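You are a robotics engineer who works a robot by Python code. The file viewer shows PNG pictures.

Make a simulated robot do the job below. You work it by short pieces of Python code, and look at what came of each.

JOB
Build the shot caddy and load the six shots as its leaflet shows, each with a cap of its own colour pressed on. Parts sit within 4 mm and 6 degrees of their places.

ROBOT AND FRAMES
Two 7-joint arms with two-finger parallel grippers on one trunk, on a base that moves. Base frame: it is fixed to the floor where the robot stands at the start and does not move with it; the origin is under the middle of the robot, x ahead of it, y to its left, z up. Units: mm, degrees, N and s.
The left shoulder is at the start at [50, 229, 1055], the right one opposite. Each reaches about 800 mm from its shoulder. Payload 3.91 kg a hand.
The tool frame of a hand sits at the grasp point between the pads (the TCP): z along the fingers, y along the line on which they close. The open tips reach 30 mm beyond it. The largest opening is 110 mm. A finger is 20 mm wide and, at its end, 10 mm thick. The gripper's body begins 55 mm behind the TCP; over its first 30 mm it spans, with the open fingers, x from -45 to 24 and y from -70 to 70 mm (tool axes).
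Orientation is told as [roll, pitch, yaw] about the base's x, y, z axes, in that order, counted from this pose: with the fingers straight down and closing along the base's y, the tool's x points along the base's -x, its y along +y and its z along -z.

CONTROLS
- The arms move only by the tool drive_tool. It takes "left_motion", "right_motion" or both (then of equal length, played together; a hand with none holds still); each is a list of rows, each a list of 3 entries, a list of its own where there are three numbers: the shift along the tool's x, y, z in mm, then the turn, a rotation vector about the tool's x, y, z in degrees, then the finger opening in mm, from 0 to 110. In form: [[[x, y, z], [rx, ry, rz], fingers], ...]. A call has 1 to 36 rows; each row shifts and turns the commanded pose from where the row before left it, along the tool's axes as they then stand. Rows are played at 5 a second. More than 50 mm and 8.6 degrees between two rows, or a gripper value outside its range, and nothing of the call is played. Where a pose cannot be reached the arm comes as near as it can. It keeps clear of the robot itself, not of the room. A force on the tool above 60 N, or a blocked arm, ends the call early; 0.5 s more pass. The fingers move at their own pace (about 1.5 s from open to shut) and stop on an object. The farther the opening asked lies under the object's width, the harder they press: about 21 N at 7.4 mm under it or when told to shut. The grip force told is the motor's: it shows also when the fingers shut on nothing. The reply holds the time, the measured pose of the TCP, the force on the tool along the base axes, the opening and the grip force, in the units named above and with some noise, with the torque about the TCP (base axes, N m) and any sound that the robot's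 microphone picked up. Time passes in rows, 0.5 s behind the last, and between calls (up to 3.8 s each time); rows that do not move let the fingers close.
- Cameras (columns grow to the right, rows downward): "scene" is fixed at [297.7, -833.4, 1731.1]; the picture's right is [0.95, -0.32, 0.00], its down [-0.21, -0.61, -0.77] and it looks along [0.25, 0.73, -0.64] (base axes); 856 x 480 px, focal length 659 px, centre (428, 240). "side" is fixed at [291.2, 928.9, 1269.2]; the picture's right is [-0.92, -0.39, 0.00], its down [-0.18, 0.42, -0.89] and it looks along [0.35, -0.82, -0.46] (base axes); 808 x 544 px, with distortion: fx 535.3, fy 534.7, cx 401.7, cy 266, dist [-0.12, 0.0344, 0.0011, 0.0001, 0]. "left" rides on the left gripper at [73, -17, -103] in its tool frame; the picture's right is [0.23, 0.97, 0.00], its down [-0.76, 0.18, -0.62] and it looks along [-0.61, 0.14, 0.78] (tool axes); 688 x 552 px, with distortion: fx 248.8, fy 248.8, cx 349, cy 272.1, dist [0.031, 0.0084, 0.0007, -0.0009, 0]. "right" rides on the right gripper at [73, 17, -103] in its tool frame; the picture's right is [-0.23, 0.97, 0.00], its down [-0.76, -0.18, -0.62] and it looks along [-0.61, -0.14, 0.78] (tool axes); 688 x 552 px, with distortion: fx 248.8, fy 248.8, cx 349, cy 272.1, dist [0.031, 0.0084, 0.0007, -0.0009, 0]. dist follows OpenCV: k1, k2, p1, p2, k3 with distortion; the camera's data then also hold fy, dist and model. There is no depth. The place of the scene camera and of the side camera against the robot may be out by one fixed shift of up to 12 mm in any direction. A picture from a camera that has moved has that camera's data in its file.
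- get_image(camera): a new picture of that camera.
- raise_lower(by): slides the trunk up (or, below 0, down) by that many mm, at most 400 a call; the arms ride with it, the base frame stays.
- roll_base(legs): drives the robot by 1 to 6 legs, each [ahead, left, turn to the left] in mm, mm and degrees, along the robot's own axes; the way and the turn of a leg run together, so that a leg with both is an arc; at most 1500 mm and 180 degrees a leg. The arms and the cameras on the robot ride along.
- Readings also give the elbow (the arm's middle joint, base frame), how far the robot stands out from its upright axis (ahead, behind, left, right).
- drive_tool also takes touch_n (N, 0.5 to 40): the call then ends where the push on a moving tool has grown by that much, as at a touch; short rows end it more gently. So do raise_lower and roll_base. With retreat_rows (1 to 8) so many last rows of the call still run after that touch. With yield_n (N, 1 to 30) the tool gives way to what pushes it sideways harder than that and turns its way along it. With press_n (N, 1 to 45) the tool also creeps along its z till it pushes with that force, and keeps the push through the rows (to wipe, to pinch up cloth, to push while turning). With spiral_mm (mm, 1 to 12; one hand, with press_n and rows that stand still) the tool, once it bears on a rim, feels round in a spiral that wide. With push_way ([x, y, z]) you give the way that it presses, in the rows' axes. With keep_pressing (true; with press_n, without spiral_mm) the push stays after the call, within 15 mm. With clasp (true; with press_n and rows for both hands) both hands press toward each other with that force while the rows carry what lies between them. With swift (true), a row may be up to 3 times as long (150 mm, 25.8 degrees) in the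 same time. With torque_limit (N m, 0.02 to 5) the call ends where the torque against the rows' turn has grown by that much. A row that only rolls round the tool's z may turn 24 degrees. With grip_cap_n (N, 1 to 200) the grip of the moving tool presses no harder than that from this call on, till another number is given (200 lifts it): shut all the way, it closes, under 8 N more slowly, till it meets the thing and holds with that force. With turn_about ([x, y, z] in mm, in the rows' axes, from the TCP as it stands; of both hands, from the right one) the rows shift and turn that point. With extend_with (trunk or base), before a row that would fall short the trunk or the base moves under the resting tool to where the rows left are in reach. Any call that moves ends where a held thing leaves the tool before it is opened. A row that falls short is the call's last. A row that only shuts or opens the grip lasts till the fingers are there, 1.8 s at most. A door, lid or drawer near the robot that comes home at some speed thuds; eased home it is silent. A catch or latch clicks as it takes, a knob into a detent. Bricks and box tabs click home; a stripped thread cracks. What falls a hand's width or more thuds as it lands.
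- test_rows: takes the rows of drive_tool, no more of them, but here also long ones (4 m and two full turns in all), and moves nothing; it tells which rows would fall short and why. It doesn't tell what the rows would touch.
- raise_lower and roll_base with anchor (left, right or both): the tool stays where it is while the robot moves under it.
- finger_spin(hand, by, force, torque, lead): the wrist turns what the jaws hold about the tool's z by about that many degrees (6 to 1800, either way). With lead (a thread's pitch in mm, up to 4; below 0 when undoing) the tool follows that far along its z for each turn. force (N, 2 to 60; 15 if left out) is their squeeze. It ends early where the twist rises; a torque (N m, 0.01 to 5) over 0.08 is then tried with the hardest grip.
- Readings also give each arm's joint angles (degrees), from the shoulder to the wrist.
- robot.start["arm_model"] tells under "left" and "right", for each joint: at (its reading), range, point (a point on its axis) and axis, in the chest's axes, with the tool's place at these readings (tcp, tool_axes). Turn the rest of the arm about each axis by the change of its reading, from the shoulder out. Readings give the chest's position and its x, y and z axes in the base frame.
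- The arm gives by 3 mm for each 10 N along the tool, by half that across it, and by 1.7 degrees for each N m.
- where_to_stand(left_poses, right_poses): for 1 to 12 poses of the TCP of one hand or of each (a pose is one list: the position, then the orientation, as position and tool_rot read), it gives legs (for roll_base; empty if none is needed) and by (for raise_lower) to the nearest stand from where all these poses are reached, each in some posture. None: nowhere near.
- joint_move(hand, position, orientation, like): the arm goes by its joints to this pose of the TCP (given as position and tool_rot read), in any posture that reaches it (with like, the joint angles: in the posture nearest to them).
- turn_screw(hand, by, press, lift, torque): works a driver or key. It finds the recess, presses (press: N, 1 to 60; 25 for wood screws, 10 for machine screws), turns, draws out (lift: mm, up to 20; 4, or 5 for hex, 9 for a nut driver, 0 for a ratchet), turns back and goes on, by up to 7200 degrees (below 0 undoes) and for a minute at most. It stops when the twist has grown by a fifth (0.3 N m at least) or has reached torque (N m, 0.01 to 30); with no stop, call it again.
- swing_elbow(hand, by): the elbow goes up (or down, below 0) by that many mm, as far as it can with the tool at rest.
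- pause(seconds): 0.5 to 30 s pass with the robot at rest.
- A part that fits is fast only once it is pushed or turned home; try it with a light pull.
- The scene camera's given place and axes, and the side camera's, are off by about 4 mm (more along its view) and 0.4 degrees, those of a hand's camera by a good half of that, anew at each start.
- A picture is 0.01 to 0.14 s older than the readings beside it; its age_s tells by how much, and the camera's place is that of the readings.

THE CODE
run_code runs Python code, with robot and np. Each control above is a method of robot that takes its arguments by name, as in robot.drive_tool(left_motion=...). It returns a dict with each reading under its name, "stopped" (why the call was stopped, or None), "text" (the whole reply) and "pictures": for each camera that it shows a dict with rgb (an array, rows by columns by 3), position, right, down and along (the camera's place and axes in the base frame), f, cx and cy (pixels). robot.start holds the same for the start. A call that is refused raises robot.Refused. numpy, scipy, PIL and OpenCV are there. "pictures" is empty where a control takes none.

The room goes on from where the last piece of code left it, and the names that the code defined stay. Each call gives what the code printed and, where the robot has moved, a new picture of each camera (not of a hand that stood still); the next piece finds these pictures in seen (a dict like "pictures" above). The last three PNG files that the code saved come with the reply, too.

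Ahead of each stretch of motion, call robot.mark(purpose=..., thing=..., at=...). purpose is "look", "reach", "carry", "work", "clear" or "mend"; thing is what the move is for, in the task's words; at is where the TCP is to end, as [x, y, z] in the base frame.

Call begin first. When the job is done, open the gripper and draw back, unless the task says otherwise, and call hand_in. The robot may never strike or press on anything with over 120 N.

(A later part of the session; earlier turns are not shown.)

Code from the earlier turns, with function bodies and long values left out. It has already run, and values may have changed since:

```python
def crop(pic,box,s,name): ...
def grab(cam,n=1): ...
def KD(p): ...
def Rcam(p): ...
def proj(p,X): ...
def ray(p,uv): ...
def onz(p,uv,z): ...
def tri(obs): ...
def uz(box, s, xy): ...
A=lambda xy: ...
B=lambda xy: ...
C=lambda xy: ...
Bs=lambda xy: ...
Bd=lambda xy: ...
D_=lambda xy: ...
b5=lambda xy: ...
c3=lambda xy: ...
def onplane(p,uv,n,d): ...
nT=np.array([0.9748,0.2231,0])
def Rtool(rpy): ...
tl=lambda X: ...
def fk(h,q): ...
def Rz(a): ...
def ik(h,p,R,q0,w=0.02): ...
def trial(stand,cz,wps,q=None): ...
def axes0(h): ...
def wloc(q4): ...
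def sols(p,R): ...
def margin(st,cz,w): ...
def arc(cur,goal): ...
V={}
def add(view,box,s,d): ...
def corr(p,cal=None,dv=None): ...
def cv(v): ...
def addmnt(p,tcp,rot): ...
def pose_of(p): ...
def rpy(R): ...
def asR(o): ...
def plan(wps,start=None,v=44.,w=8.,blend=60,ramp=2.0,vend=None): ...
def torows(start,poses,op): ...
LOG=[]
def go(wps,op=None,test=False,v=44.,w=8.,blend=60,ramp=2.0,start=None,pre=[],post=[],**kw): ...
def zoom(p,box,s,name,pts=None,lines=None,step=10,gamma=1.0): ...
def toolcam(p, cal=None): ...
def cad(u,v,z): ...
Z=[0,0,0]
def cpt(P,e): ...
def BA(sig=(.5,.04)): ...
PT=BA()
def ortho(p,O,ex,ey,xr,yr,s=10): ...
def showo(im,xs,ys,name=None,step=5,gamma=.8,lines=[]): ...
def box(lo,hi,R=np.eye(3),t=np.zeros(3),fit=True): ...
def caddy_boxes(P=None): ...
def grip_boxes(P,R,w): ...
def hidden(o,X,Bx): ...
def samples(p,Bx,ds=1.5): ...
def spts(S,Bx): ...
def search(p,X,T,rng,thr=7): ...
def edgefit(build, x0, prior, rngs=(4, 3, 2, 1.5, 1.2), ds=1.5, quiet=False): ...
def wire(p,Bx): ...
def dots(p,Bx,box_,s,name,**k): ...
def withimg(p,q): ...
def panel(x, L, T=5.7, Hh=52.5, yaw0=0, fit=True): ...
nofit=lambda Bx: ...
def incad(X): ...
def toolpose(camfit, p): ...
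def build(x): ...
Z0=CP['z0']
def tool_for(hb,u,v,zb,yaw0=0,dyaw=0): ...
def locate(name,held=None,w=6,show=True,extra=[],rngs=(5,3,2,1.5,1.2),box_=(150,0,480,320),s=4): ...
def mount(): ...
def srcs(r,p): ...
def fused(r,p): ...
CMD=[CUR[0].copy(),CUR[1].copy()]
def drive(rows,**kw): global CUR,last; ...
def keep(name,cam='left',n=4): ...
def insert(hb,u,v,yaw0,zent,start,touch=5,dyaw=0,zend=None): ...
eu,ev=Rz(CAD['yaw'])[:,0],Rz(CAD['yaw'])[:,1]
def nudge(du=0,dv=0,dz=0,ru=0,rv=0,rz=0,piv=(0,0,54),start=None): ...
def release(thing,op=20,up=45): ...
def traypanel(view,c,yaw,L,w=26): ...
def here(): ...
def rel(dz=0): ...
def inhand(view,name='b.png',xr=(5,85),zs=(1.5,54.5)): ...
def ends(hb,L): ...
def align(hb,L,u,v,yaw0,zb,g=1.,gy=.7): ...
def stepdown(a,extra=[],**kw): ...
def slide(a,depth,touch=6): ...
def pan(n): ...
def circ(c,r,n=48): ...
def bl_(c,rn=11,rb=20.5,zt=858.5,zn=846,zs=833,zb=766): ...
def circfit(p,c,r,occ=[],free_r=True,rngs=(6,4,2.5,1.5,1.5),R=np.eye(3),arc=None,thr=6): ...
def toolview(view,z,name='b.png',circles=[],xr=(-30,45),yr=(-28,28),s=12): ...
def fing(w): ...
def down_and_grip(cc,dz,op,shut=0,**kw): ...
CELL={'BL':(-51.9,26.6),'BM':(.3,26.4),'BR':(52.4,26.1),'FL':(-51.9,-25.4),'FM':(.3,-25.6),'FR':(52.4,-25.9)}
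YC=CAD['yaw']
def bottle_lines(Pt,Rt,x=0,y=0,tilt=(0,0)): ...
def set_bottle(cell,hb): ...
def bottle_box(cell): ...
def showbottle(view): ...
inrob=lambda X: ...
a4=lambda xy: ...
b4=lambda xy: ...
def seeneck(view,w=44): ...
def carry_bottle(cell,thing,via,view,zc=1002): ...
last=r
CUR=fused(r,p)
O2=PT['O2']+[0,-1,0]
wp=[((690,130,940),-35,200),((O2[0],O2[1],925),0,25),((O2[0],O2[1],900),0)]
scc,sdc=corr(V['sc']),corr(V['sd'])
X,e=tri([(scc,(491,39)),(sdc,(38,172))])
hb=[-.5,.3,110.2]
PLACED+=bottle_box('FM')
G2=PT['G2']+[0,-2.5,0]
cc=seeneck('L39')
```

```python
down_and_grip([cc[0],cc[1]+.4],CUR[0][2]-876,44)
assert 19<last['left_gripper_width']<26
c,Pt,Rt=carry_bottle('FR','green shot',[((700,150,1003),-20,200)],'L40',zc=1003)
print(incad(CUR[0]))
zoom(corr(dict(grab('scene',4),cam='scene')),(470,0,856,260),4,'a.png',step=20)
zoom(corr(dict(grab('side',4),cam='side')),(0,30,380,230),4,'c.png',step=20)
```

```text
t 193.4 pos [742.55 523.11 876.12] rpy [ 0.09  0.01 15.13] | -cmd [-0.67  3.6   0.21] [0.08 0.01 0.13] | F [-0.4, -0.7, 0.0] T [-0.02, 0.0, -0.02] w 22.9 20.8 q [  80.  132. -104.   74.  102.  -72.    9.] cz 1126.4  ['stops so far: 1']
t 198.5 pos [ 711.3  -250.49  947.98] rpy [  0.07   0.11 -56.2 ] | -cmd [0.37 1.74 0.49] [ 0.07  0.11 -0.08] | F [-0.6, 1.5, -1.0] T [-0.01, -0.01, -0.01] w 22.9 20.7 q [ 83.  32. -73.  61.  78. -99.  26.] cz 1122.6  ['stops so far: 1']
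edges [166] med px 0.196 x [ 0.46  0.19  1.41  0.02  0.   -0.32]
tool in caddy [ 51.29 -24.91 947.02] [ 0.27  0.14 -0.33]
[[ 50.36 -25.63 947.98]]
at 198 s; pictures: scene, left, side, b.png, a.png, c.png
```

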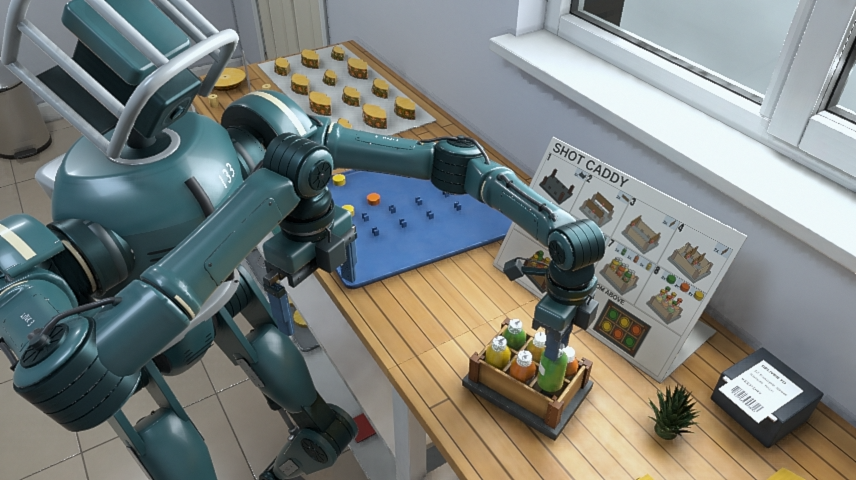

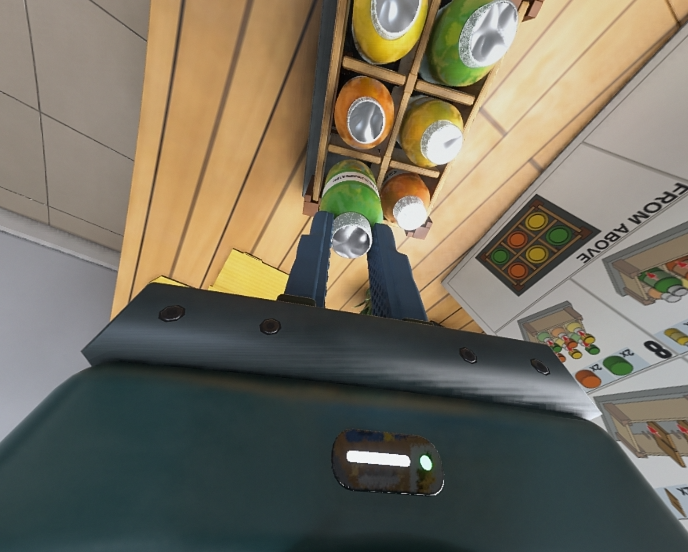

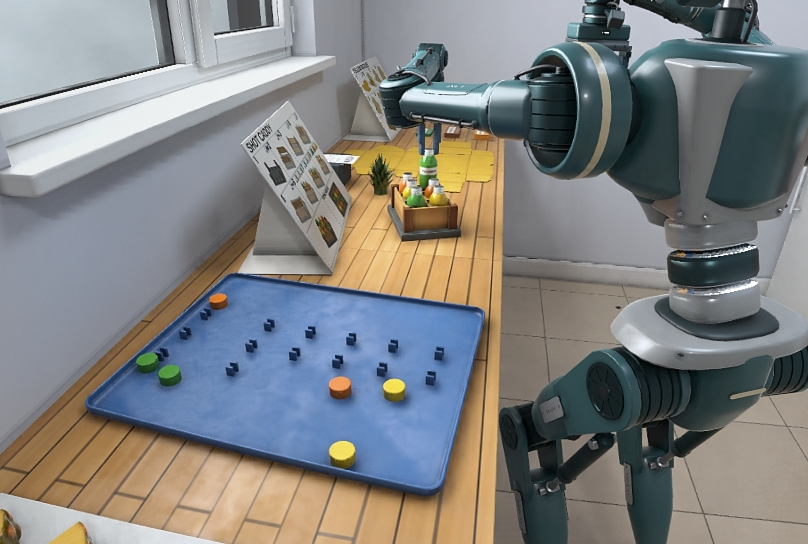

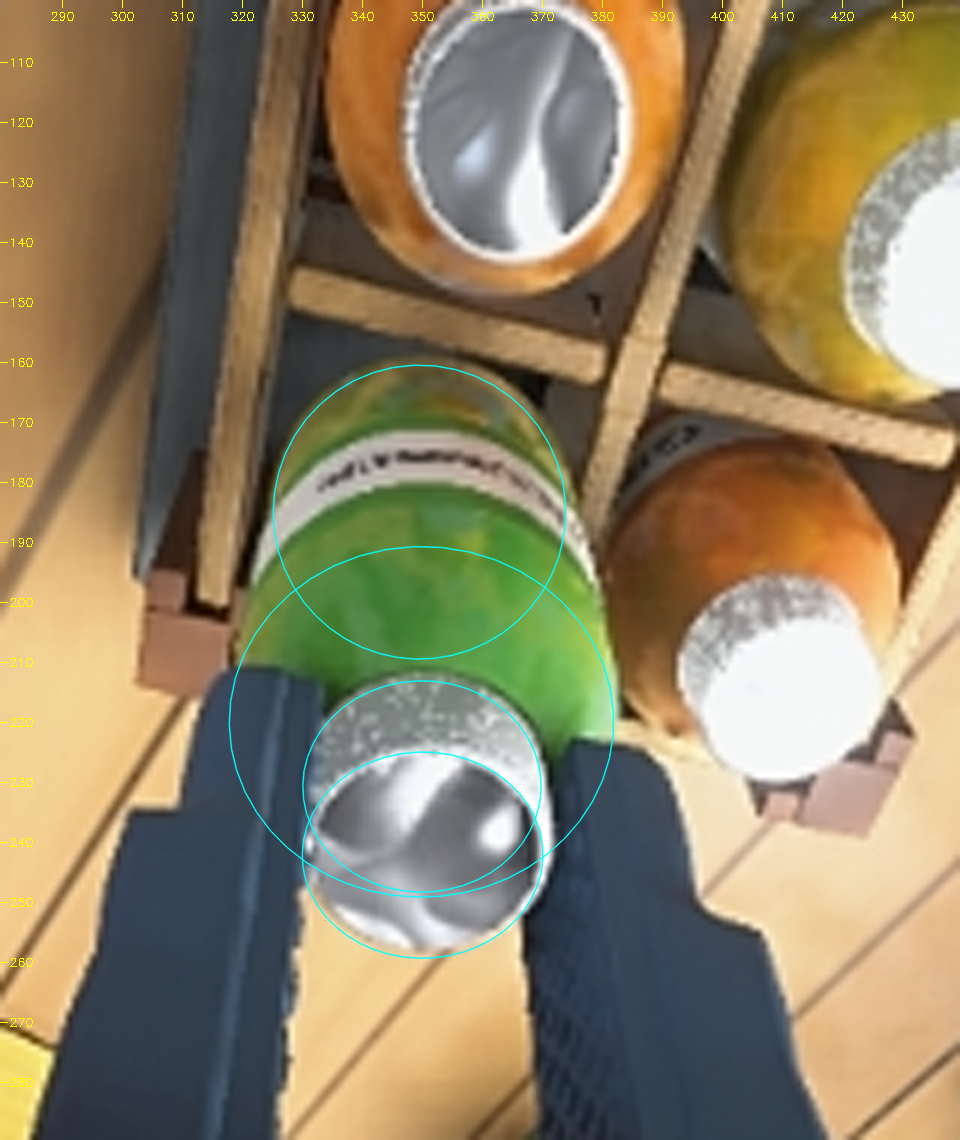

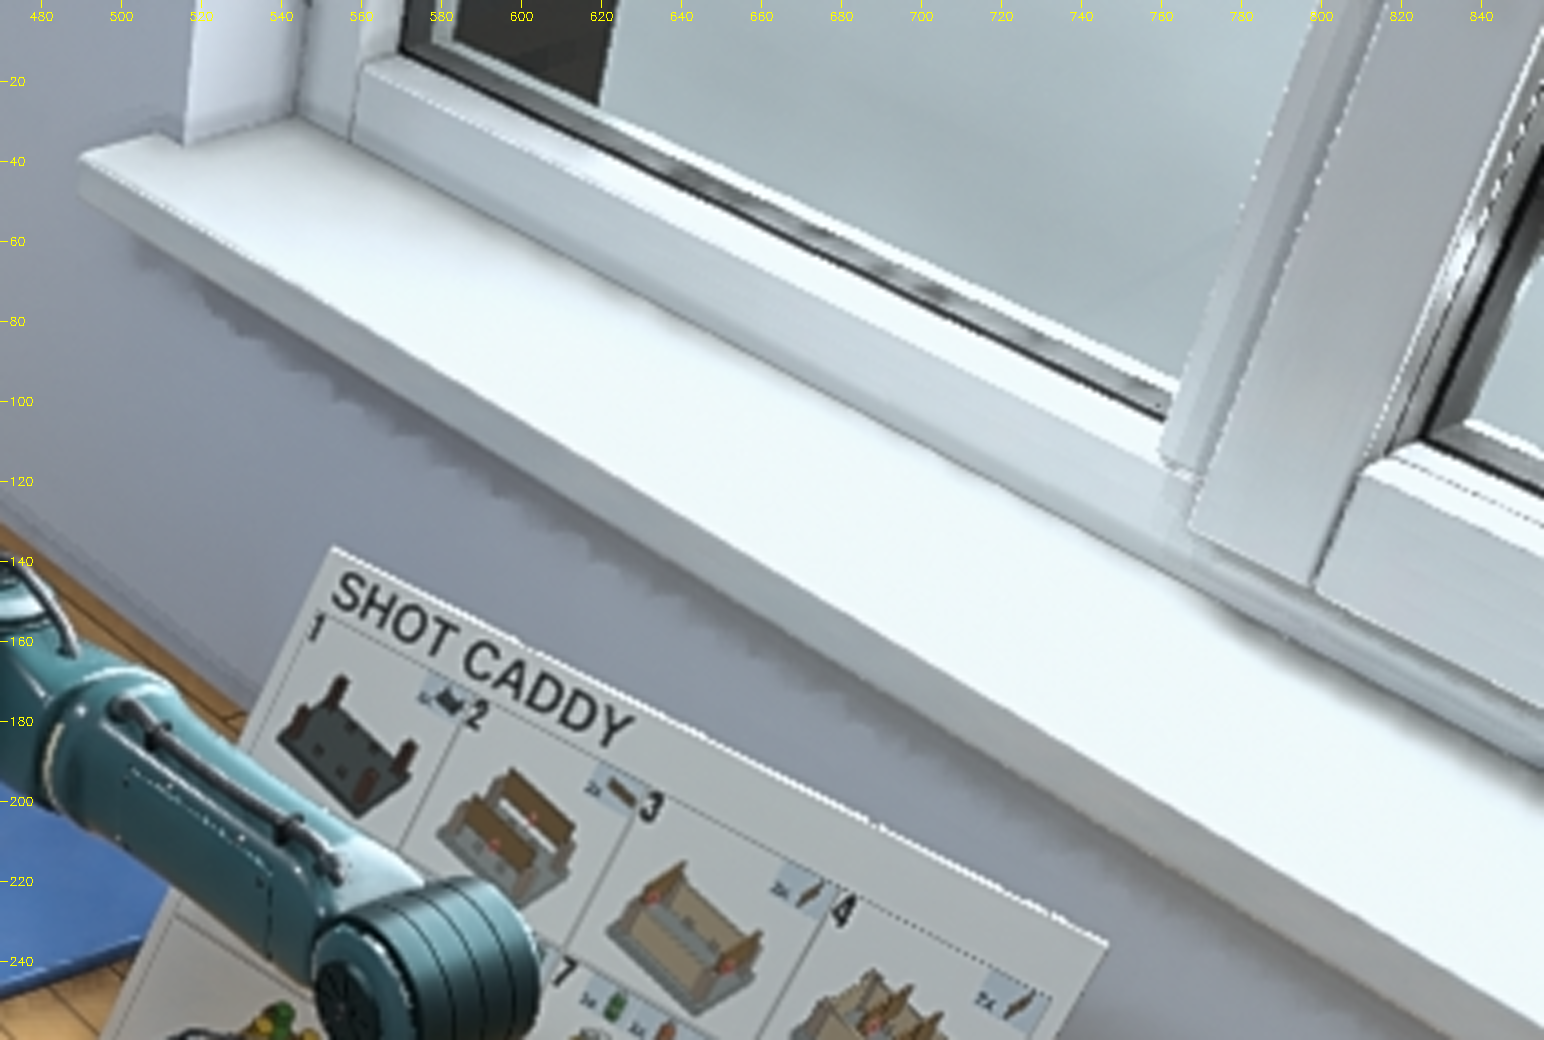

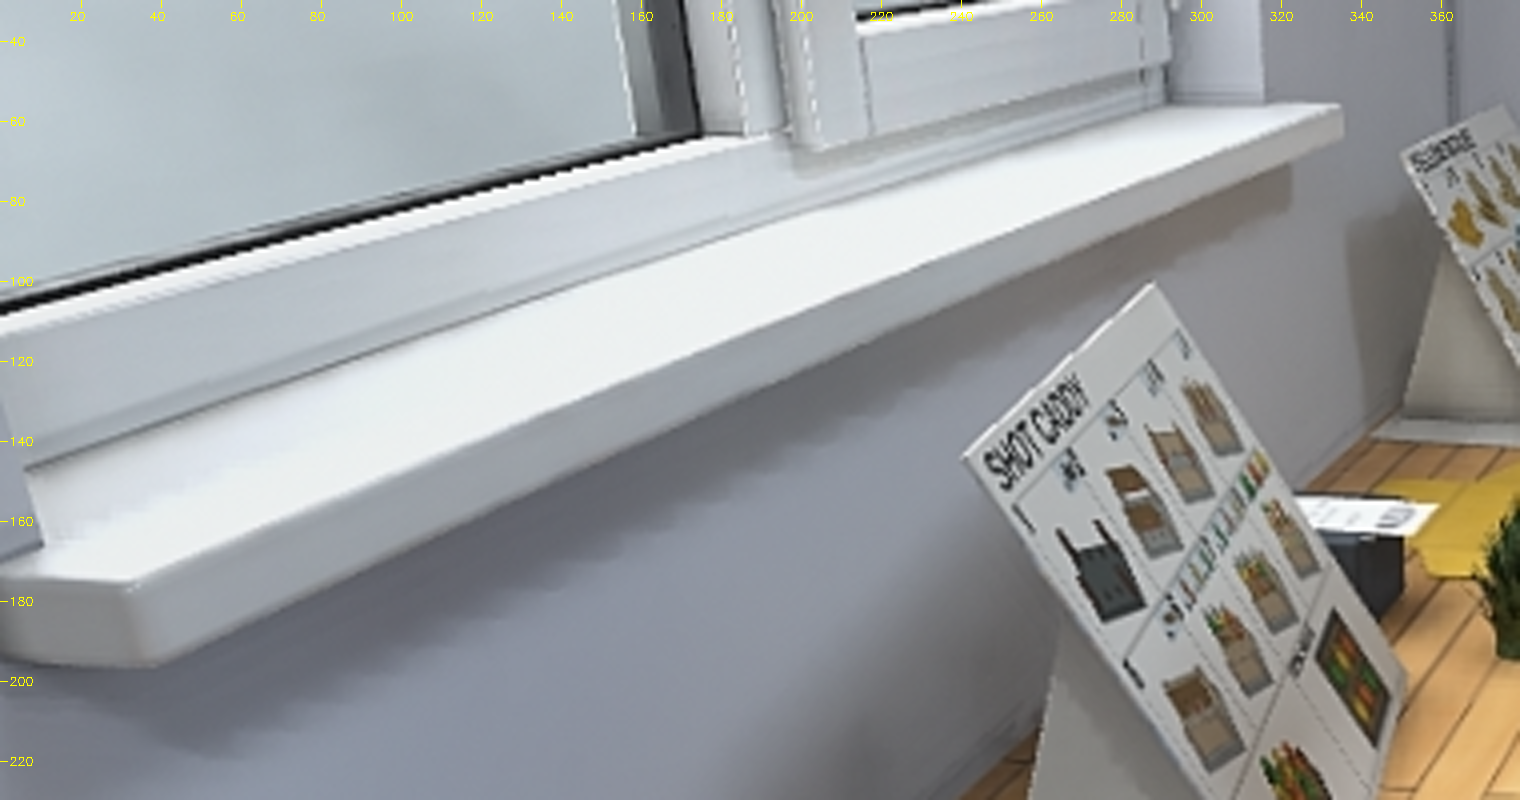

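```python
hb=[.6,.3,110.2]
set_bottle('FR',hb)
assert CUR[0][2]-hb[2]<Z0+3.5
release('green shot',op=36,up=32)
PLACED+=bottle_box('FR')
c,Pt,Rt=locate('L41',None,w=36,box_=(250,0,600,300))
CF={}
for v in ['L36','L38','L40','L41']:
    p=V[v]; CF[v]=corr(p)
ZN=Z0+92.5
for k,(u,v) in CELL.items():
    try: X,r=circfit(c,cad(u,v,ZN),11.2,grip_boxes(Pt,Rt,36)); print(k,incad(X))
    except Exception as e: print(k,e)
showo(*ortho(c,cad(0,0,ZN),eu,-ev,(-80,80),(-55,55),9),'b.png',step=10,gamma=1)
```

```text
ends [[ 49.92 -24.08 836.82]
 [ 50.42 -24.09 836.82]
 [ 50.92 -24.09 836.82]] dyaw 0.0
t 202.2 pos [ 711.85 -254.5   889.36] rpy [  0.06   0.13 -56.17] | -cmd [1.33 0.38 0.  ] [ 0.06  0.13 -0.05] | F [1.2, -0.6, 0.0] T [-0.03, 0.0, 0.02] w 22.9 20.8 q [ 77.  31. -74.  59.  76. -93.  25.] cz 1122.6 STOP stopped in row 7 (left hand): the force on the tool changed by as much ['stops so far: 1']
bottom z 779.161874314548
t 203.6 pos [ 711.8  -255.35  922.22] rpy [  0.01   0.02 -56.16] | -cmd [ 1.28 -0.47  0.86] [ 0.01  0.02 -0.04] | F [-0.2, 0.3, 0.3] T [0.03, 0.02, 0.05] w 36.1 0.0 q [ 80.  31. -72.  60.  76. -96.  25.] cz 1122.6  ['stops so far: 1']
edges [138] med px 0.2 x [ 0.57 -1.45  3.83 -0.   -0.   -0.46]
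tool in caddy [ 55.76 -27.03 918.32] [ 0.29  0.09 -0.39]
circle [ 697.11 -137.06  870.52] r 11.43 n 19 med 0.404
BL [[-51.72  25.82 870.52]]
circle [ 726.58 -181.84  870.52] r 11.14 n 90 med 0.16000000000000003
BM [[  1.88  25.32 870.52]]
circle [ 753.47 -224.68  870.52] r 11.06 n 78 med 0.148
BR [[ 52.44  23.77 870.52]]
circle [ 653.92 -164.02  870.52] r 11.25 n 8 med 0.6360000000000001
FL [[-53.41 -25.06 870.52]]
circle [ 682.77 -209.49  870.52] r 10.3 n 84 med 0.15200000000000002
FM [[  0.42 -26.46 870.52]]
circle [ 712.59 -252.48  870.52] r 11.01 n 86 med 0.18400000000000002
FR [[ 52.73 -25.66 870.52]]
at 204 s; pictures: scene, left, side, a.png, b.png
```

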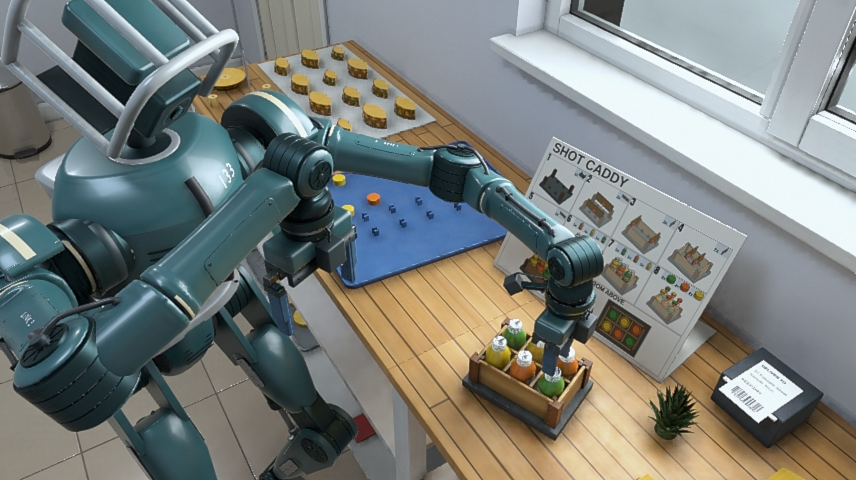

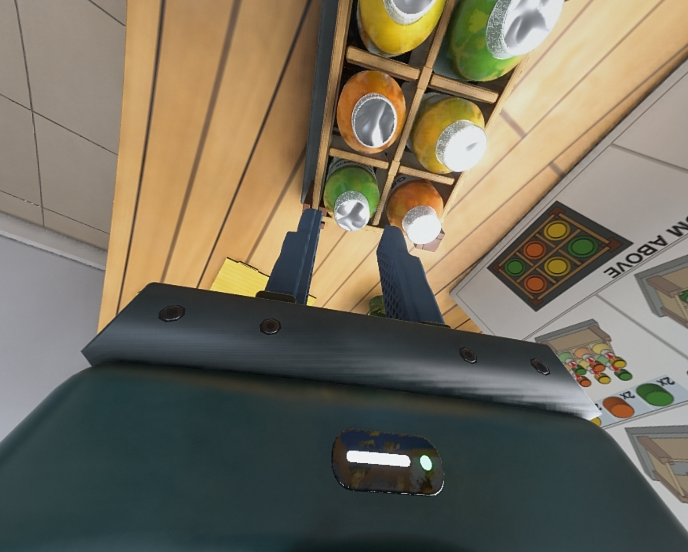

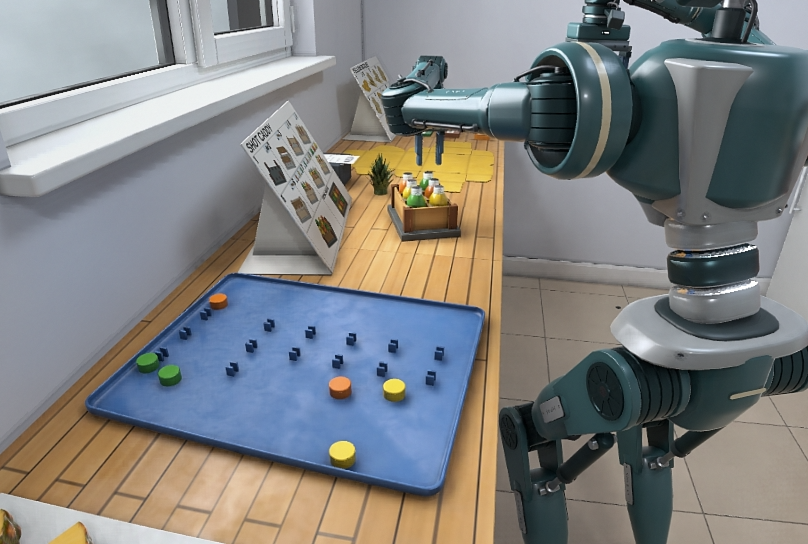

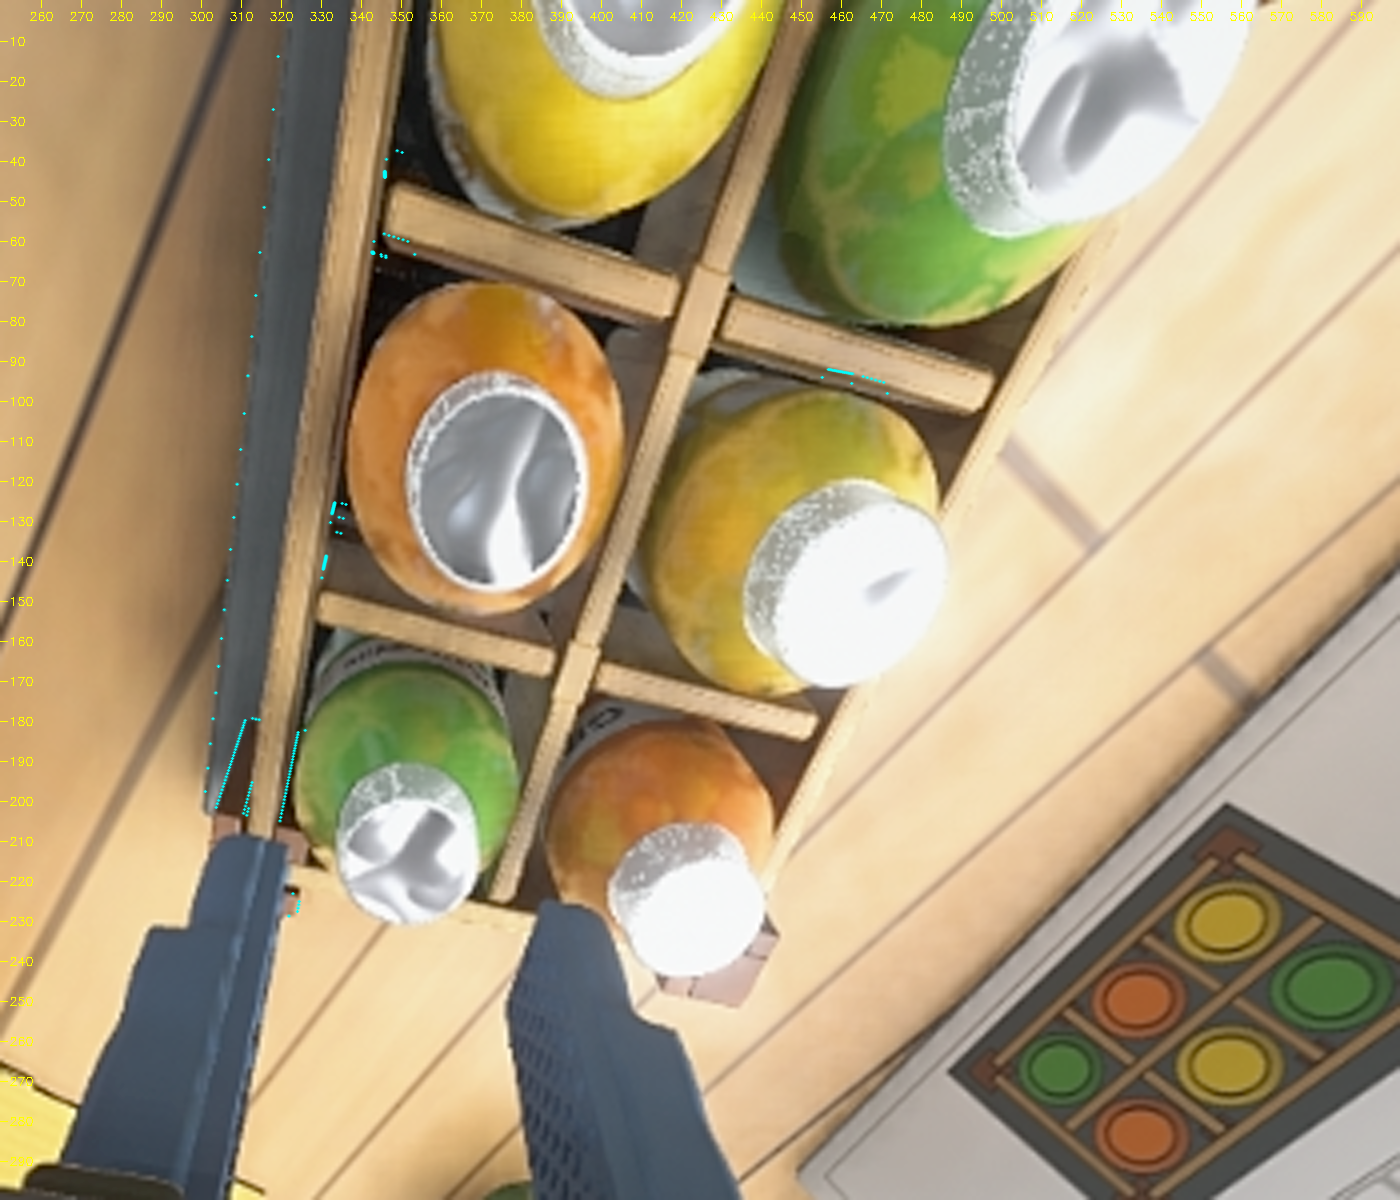

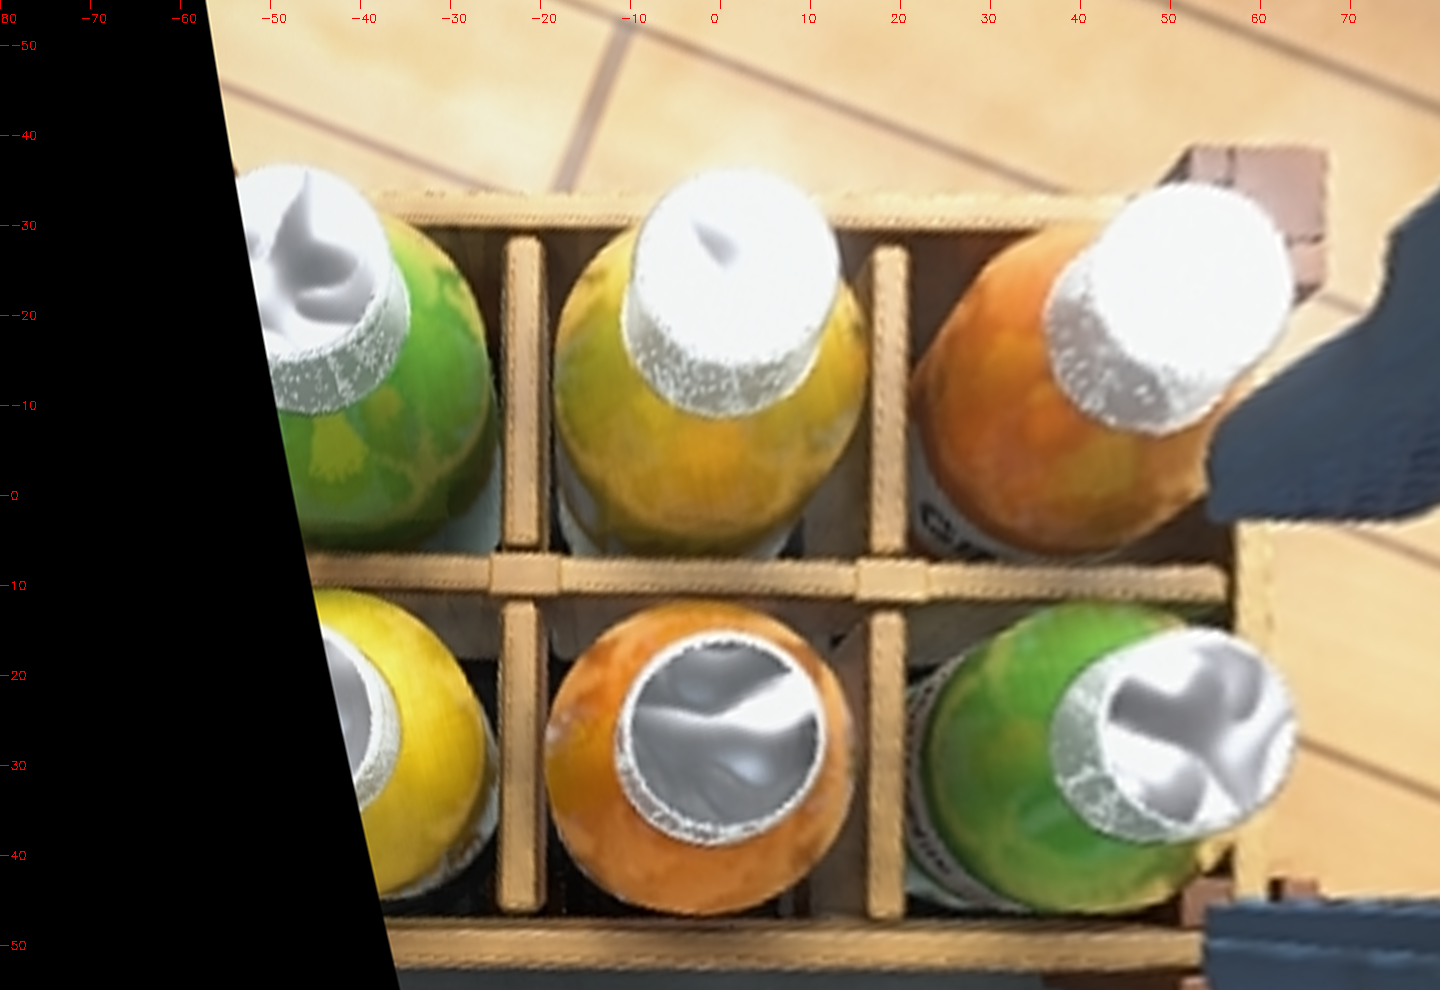

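```python
import inspect
print(CMD,CUR)
print(last['text'])
from PIL import Image
for c in ['scene','side','left']:
    p=robot.get_image(camera=c)
    print(p.keys())
    Image.fromarray(p['pictures'][c]['rgb']).save(f'now_{c}.png')
```

```text
[array([ 710.53, -254.88,  921.36]), array([[-0.56,  0.83, -0.  ],
       [ 0.83,  0.56,  0.  ],
       [ 0.  , -0.  , -1.  ]])] (array([ 711.8 , -255.35,  922.22]), array([[-0.56,  0.83, -0.  ],
       [ 0.83,  0.56,  0.  ],
       [ 0.  ,  0.  , -1.  ]]))
t: 203.6
left_position: [710.8, -254.6, 921.4]
left_tool_rot: [0.0, 0.0, -56.1]
left_contact_force: [-0.2, 0.3, 0.3]
left_torque: [0.03, 0.02, 0.05]
left_gripper_width: 36.1
left_finger_force: 0.0
left_joint angles: [80.1, 30.8, -72.3, 59.5, 76.3, -96.4, 24.9]
left_elbow: [647.9, 39.5, 1081.6]
right_position: [358.3, -204.4, 1121.5]
right_tool_rot: [0.0, 0.0, -54.6]
right_contact_force: [-0.3, 0.0, 0.2]
right_torque: [0.02, -0.04, -0.01]
right_gripper_width: 110.0
right_finger_force: 0.0
right_joint angles: [109.4, 15.0, -75.9, 100.0, -67.5, 104.5, -89.6]
right_elbow: [110.3, -356.1, 1227.7]
left joints allow a turn about the tool's z of: [190.0, -150.0]
trunk travel left (down, up): [-344.0, 159.0]
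robot x, y, heading: [155.2, 84.0, -54.7]
stands out: [644.0, 295.0, 440.0, 347.0]
chest position: [154.7, 85.0, 1122.6]
chest axes: [[0.5807, -0.8141, 0.0], [0.8141, 0.5807, 0.0], [0.0, 0.0, 1.0]]
stops so far: 1
dict_keys(['stopped', 'text', 'taken', 'pictures'])
dict_keys(['stopped', 'text', 'taken', 'pictures'])
dict_keys(['stopped', 'text', 'taken', 'pictures'])
at 204 s; pictures: now_scene.png, now_side.png, now_left.png
```

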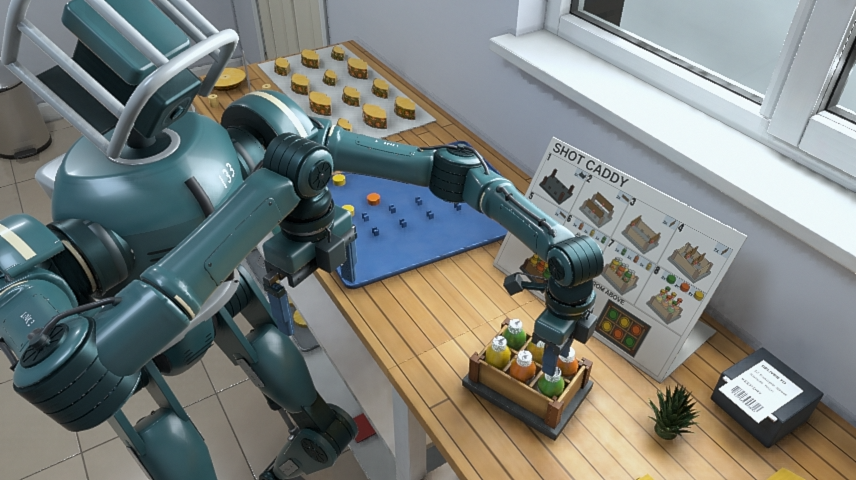

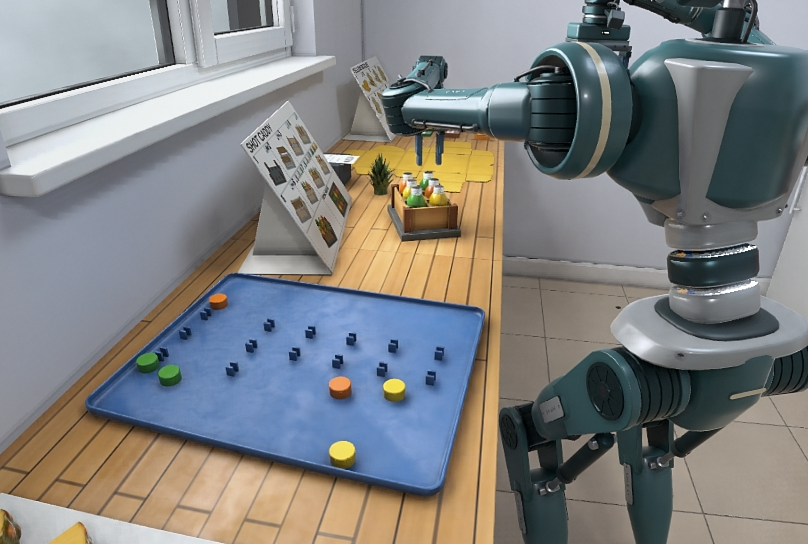

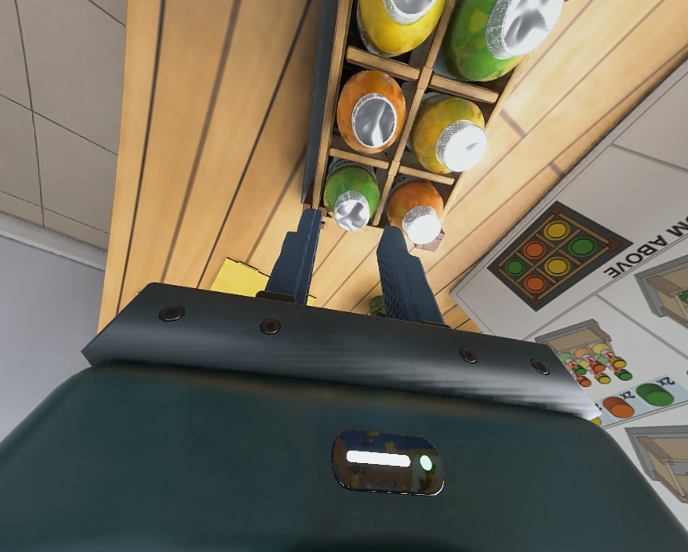

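```python
for t in LOG[-26:]:
    d={l.split(':')[0]:l.split(':',1)[1] for l in t.split('\n') if ':' in l}
    print(d['t'],d['left_position'],d['left_tool_rot'],d['left_joint angles'],d['left_elbow'],d['chest position'])
for k in list(V)[-14:]:
    P_,R_=pose_of(V[k]); print(k,P_,rpy(R_))
```

```text
 120.2  [695.7, -138.2, 910.6]  [0.0, -0.1, -56.1]  [65.9, 53.4, -63.2, 99.9, 77.0, -99.1, 18.6]  [598.6, 143.8, 1058.2]  [146.6, -124.7, 1130.2]
 124.4  [467.8, 497.8, 895.6]  [-0.1, 0.1, 15.1]  [70.2, 140.9, -104.4, 82.8, 110.3, -66.3, -17.0]  [244.8, 335.7, 1201.6]  [147.9, -125.0, 1129.4]
 126.0  [469.6, 497.5, 874.3]  [-0.1, 0.0, 15.0]  [72.2, 139.5, -107.6, 82.3, 109.2, -63.9, -16.4]  [247.7, 340.6, 1192.2]  [147.9, -125.1, 1129.4]
 130.8  [725.5, -181.9, 946.7]  [0.1, -0.3, -55.9]  [79.6, 46.0, -73.4, 88.0, 82.1, -98.4, 16.8]  [616.3, 96.5, 1092.2]  [148.0, -123.6, 1130.0]
 134.3  [724.4, -180.1, 888.4]  [0.2, -0.3, -55.9]  [73.5, 45.8, -74.9, 87.2, 78.2, -92.2, 16.1]  [611.2, 100.2, 1069.1]  [147.8, -123.5, 1129.9]
 135.8  [725.0, -181.2, 919.2]  [0.2, -0.3, -55.9]  [76.0, 46.0, -73.4, 87.9, 79.8, -95.8, 16.5]  [614.2, 98.5, 1079.6]  [147.9, -123.5, 1130.0]
 139.8  [772.8, 419.9, 898.3]  [-0.2, 0.0, 14.9]  [63.2, 87.3, -74.1, 32.4, 98.8, -83.2, -8.3]  [504.5, 285.7, 1120.9]  [146.7, -122.9, 1131.4]
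 141.5  [773.7, 418.4, 873.4]  [-0.1, 0.0, 14.9]  [59.3, 85.3, -75.6, 30.0, 103.1, -79.8, -9.5]  [512.7, 280.8, 1111.6]  [146.8, -122.9, 1131.4]
 146.0  [751.5, -221.9, 945.6]  [0.0, 0.0, -56.2]  [81.0, 36.4, -73.6, 73.7, 79.7, -98.5, 11.8]  [621.9, 48.0, 1095.4]  [146.9, -122.8, 1130.9]
 149.5  [750.6, -224.4, 885.9]  [0.0, 0.0, -56.2]  [75.2, 35.7, -74.6, 72.4, 76.5, -92.6, 11.1]  [619.6, 44.6, 1066.8]  [147.8, -124.2, 1130.4]
 150.8  [751.8, -224.4, 913.6]  [0.0, 0.0, -56.2]  [77.5, 35.9, -73.3, 73.3, 77.5, -95.8, 11.5]  [617.8, 45.2, 1080.4]  [147.9, -124.3, 1130.4]
 155.4  [653.5, 520.7, 897.3]  [-0.2, -0.1, 19.9]  [71.4, 104.6, -99.0, 38.3, 114.7, -77.4, -17.1]  [428.3, 329.1, 1141.1]  [147.6, -123.8, 1128.3]
 156.9  [651.7, 520.1, 873.4]  [-0.2, -0.1, 19.9]  [73.9, 103.3, -106.8, 37.7, 119.1, -73.8, -18.1]  [432.2, 330.1, 1137.8]  [147.5, -123.7, 1128.2]
 161.5  [651.9, -165.3, 944.2]  [0.3, -0.1, -56.3]  [74.4, 51.1, -69.5, 106.6, 82.6, -100.6, 29.2]  [609.0, 127.3, 1082.6]  [147.9, -124.6, 1131.7]
 165.0  [651.6, -165.6, 889.6]  [0.3, -0.1, -56.3]  [68.3, 51.3, -72.0, 105.8, 77.0, -94.3, 28.2]  [604.2, 135.5, 1059.5]  [147.7, -124.5, 1131.6]
 166.4  [651.1, -164.6, 938.6]  [0.3, -0.2, -56.3]  [72.8, 51.3, -68.7, 106.9, 81.6, -100.3, 29.0]  [603.7, 128.2, 1078.5]  [147.7, -124.5, 1131.7]
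 176.7  [850.1, 382.2, 898.4]  [-0.2, 0.0, 0.2]  [66.2, 111.3, -87.9, 69.8, 105.6, -74.3, 11.1]  [558.0, 417.1, 1163.0]  [154.4, 83.3, 1125.8]
 178.4  [850.6, 381.8, 874.2]  [-0.2, 0.0, 0.1]  [66.3, 109.7, -92.2, 68.9, 107.2, -70.3, 10.6]  [566.6, 413.8, 1158.3]  [154.5, 83.3, 1125.8]
 182.9  [681.7, -207.2, 946.7]  [-0.1, 0.1, -55.9]  [81.1, 41.3, -73.7, 79.3, 81.6, -98.9, 35.0]  [664.3, 90.9, 1093.4]  [154.5, 83.3, 1125.7]
 186.1  [678.2, -207.3, 887.0]  [-0.1, 0.1, -55.9]  [75.8, 41.2, -76.5, 78.8, 79.0, -91.9, 34.8]  [663.8, 91.6, 1072.4]  [153.0, 85.1, 1126.1]
 187.4  [679.2, -208.1, 914.7]  [-0.1, 0.1, -56.1]  [78.1, 41.5, -75.1, 79.5, 80.1, -95.1, 34.8]  [664.5, 91.0, 1084.6]  [153.0, 85.1, 1126.0]
 191.7  [740.3, 521.9, 898.5]  [-0.1, 0.0, 15.2]  [78.2, 133.0, -99.6, 75.2, 102.8, -74.7, 9.5]  [453.3, 477.1, 1164.0]  [153.0, 85.1, 1126.4]
 193.4  [741.6, 522.0, 874.5]  [0.0, 0.0, 15.1]  [80.4, 131.7, -103.7, 74.2, 102.3, -72.0, 9.4]  [457.7, 474.9, 1154.3]  [153.0, 85.1, 1126.4]
 198.5  [708.3, -249.0, 946.1]  [0.0, 0.1, -56.2]  [83.0, 31.8, -73.1, 60.9, 78.3, -98.7, 25.7]  [648.8, 38.3, 1096.7]  [154.8, 85.0, 1122.6]
 202.2  [709.6, -254.0, 888.4]  [0.0, 0.1, -56.2]  [77.4, 30.7, -73.6, 58.8, 75.6, -92.9, 24.6]  [643.4, 38.5, 1067.3]  [154.7, 85.1, 1122.6]
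 203.6  [710.8, -254.6, 921.4]  [0.0, 0.0, -56.1]  [80.1, 30.8, -72.3, 59.5, 76.3, -96.4, 24.9]  [647.9, 39.5, 1081.6]  [154.7, 85.0, 1122.6]
L28 [490.98 221.79 875.83] [  0.2   -0.11 -19.8 ]
L29 [ 696.83 -137.16  947.66] [ -0.06   0.09 -56.01]
L30 [469.7  498.92 898.29] [-0.07  0.09 15.04]
L31 [ 726.69 -182.15  948.63] [  0.17  -0.38 -55.95]
L32 [773.8  421.5  899.71] [-0.19 -0.03 14.88]
L33 [ 753.57 -222.66  947.25] [  0.13  -0.01 -56.17]
L34 [654.55 522.53 898.79] [-0.15 -0.05 19.92]
L35 [ 653.87 -166.57  946.58] [  0.31  -0.13 -56.26]
L36 [ 607.17 -142.86  939.64] [  0.31  -0.12 -78.31]
L37 [851.72 381.82 900.16] [-0.16  0.02  0.17]
L38 [ 682.93 -208.93  948.01] [ -0.12   0.09 -55.86]
L39 [742.12 523.09 900.1 ] [ 0.01  0.02 15.19]
L40 [ 711.3  -250.49  947.98] [  0.07   0.11 -56.2 ]
L41 [ 711.8  -255.35  922.22] [  0.01   0.02 -56.16]
at 204 s; pictures: none, as the robot has not moved
```

```python
keep('sdc','side',6)
sd=cv('sdc')
def topv(p,z,name,xr=(420,980),yr=(170,640),s=2):
    im,xs,ys=ortho(p,[0,0,z],[1,0,0],[0,1,0],xr,yr,s)
    return showo(im,xs,ys,name,step=20,gamma=.9)
topv(sd,772,'a.png')
topv(cv('L37'),772,'b.png',(760,980),(230,620),3)
topv(cv('L30'),772,'c.png',(420,700),(330,620),3)
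```

```text
at 204 s; pictures: a.png, b.png, c.png
```

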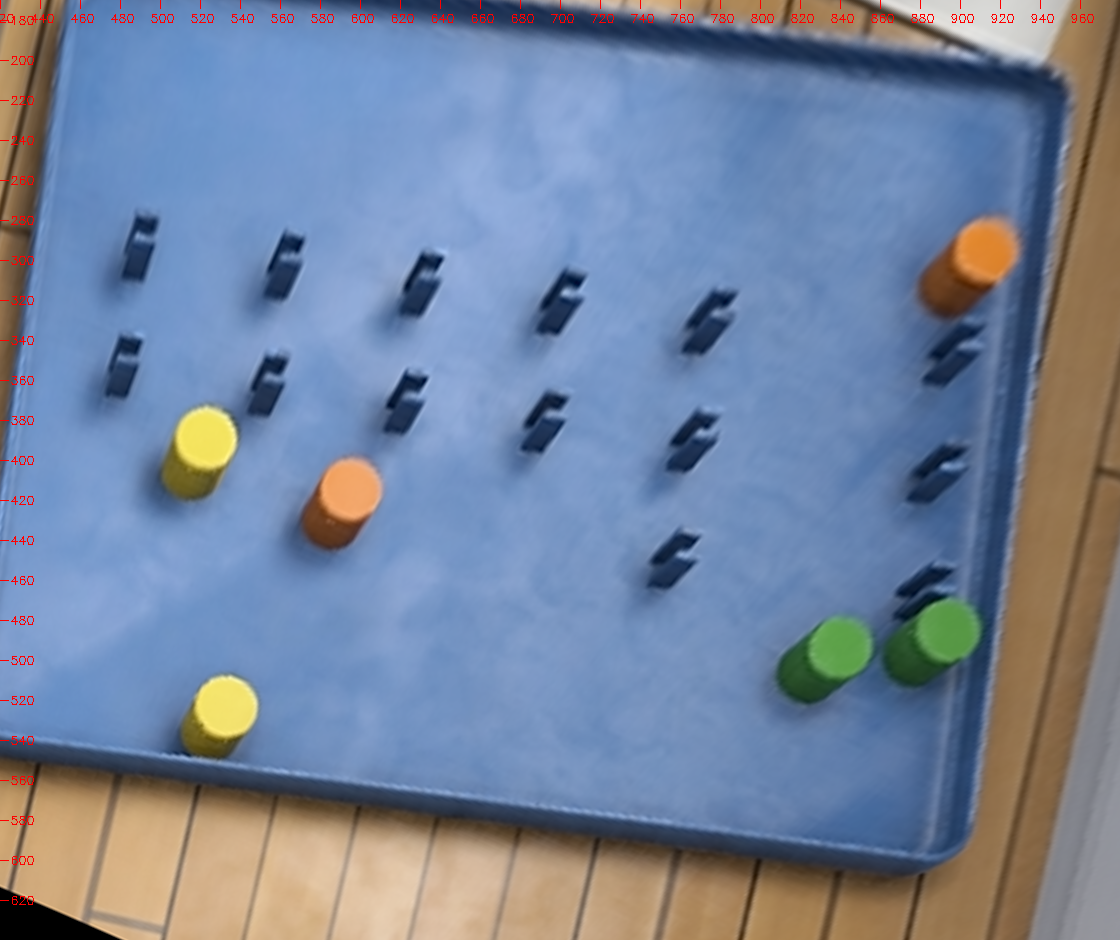

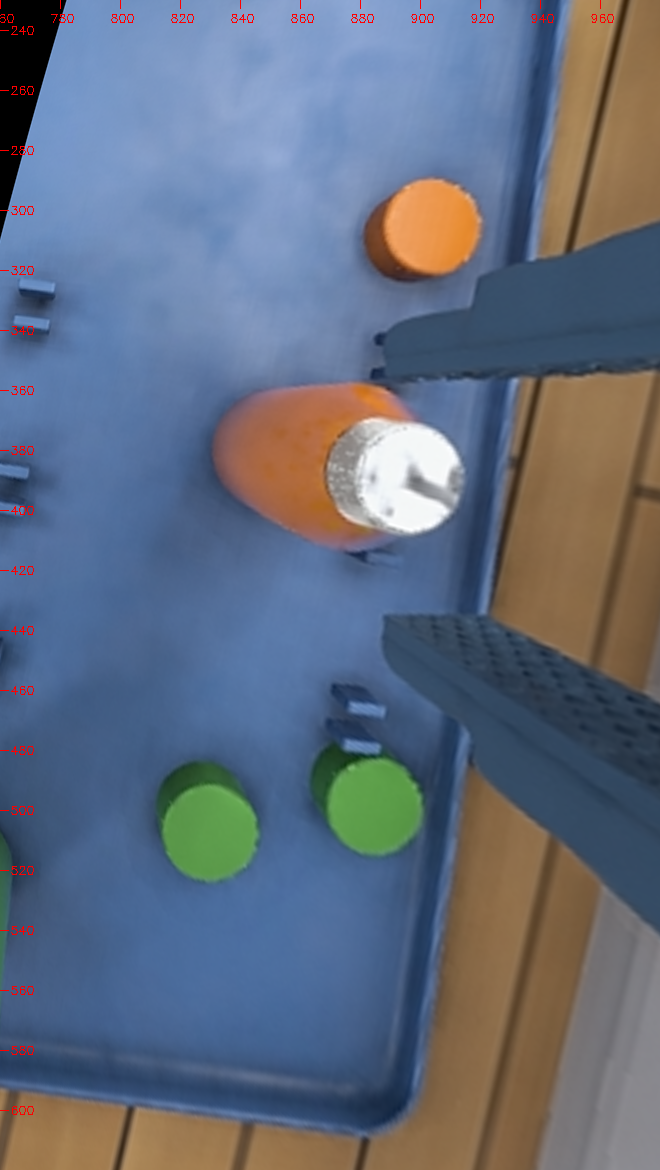

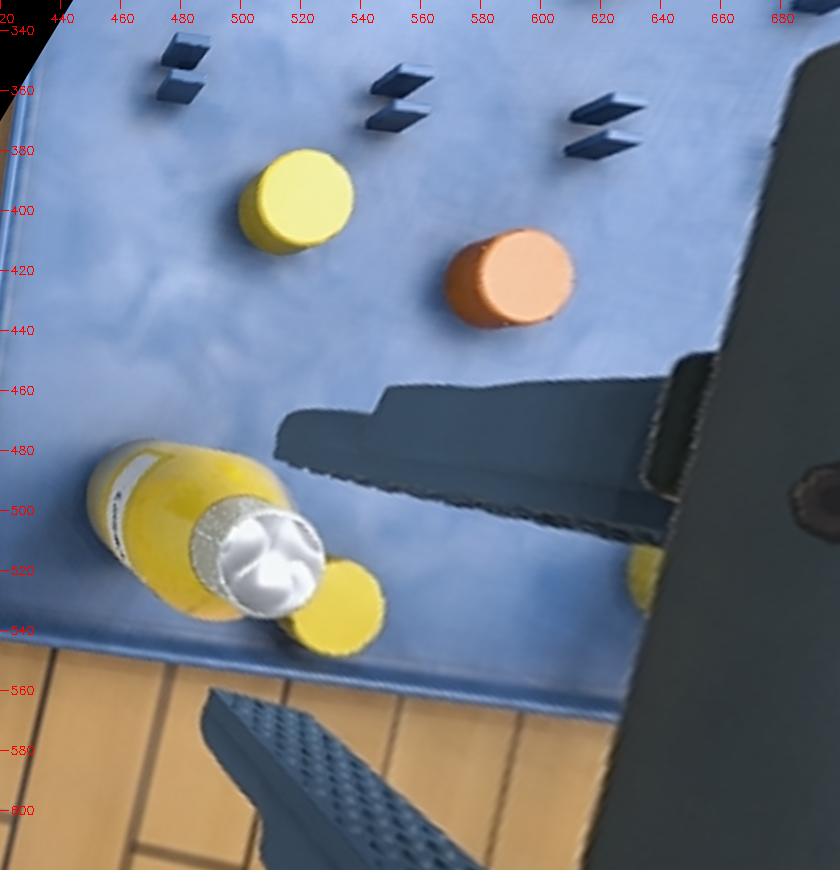

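```python
tgt=[588,422.5,827]
robot.mark(purpose='reach',thing='orange cap',at=[588,422.5,801])
wps=[([655,-70,935],-50,150),([650,170,900],-35,150),([592,410,850],-20,25),(tgt,-20)]
go(wps,op=46,test=True)
r=go(wps,op=46,post=[[Z,Z,46]])
keep('L42'); zt=CUR[0][2]-781.5
cc,r_=circfit(toolcam(V['L42']),[0,0,zt],15.25,fing(46)); toolview('L42',zt,circles=[(cc[0],cc[1],r_)]); print(CUR[0]+CUR[1]@cc)
```

```text
19 every row is in reach
t 207.9 pos [587.83 425.15 825.97] rpy [  0.05  -0.01 -20.21] | -cmd [-0.18  2.65 -1.04] [ 0.05 -0.02 -0.21] | F [-0.4, -0.5, 0.3] T [0.0, 0.0, 0.02] w 45.9 0.1 q [  50.  143. -117.  119.  103.  -32.   -5.] cz 1123.1  ['stops so far: 1']
circle [-0.95 -1.12 44.47] r 14.35 n 90 med 0.15200000000000002
[588.36 423.8  781.5 ]
at 208 s; pictures: scene, left, side, b.png
```

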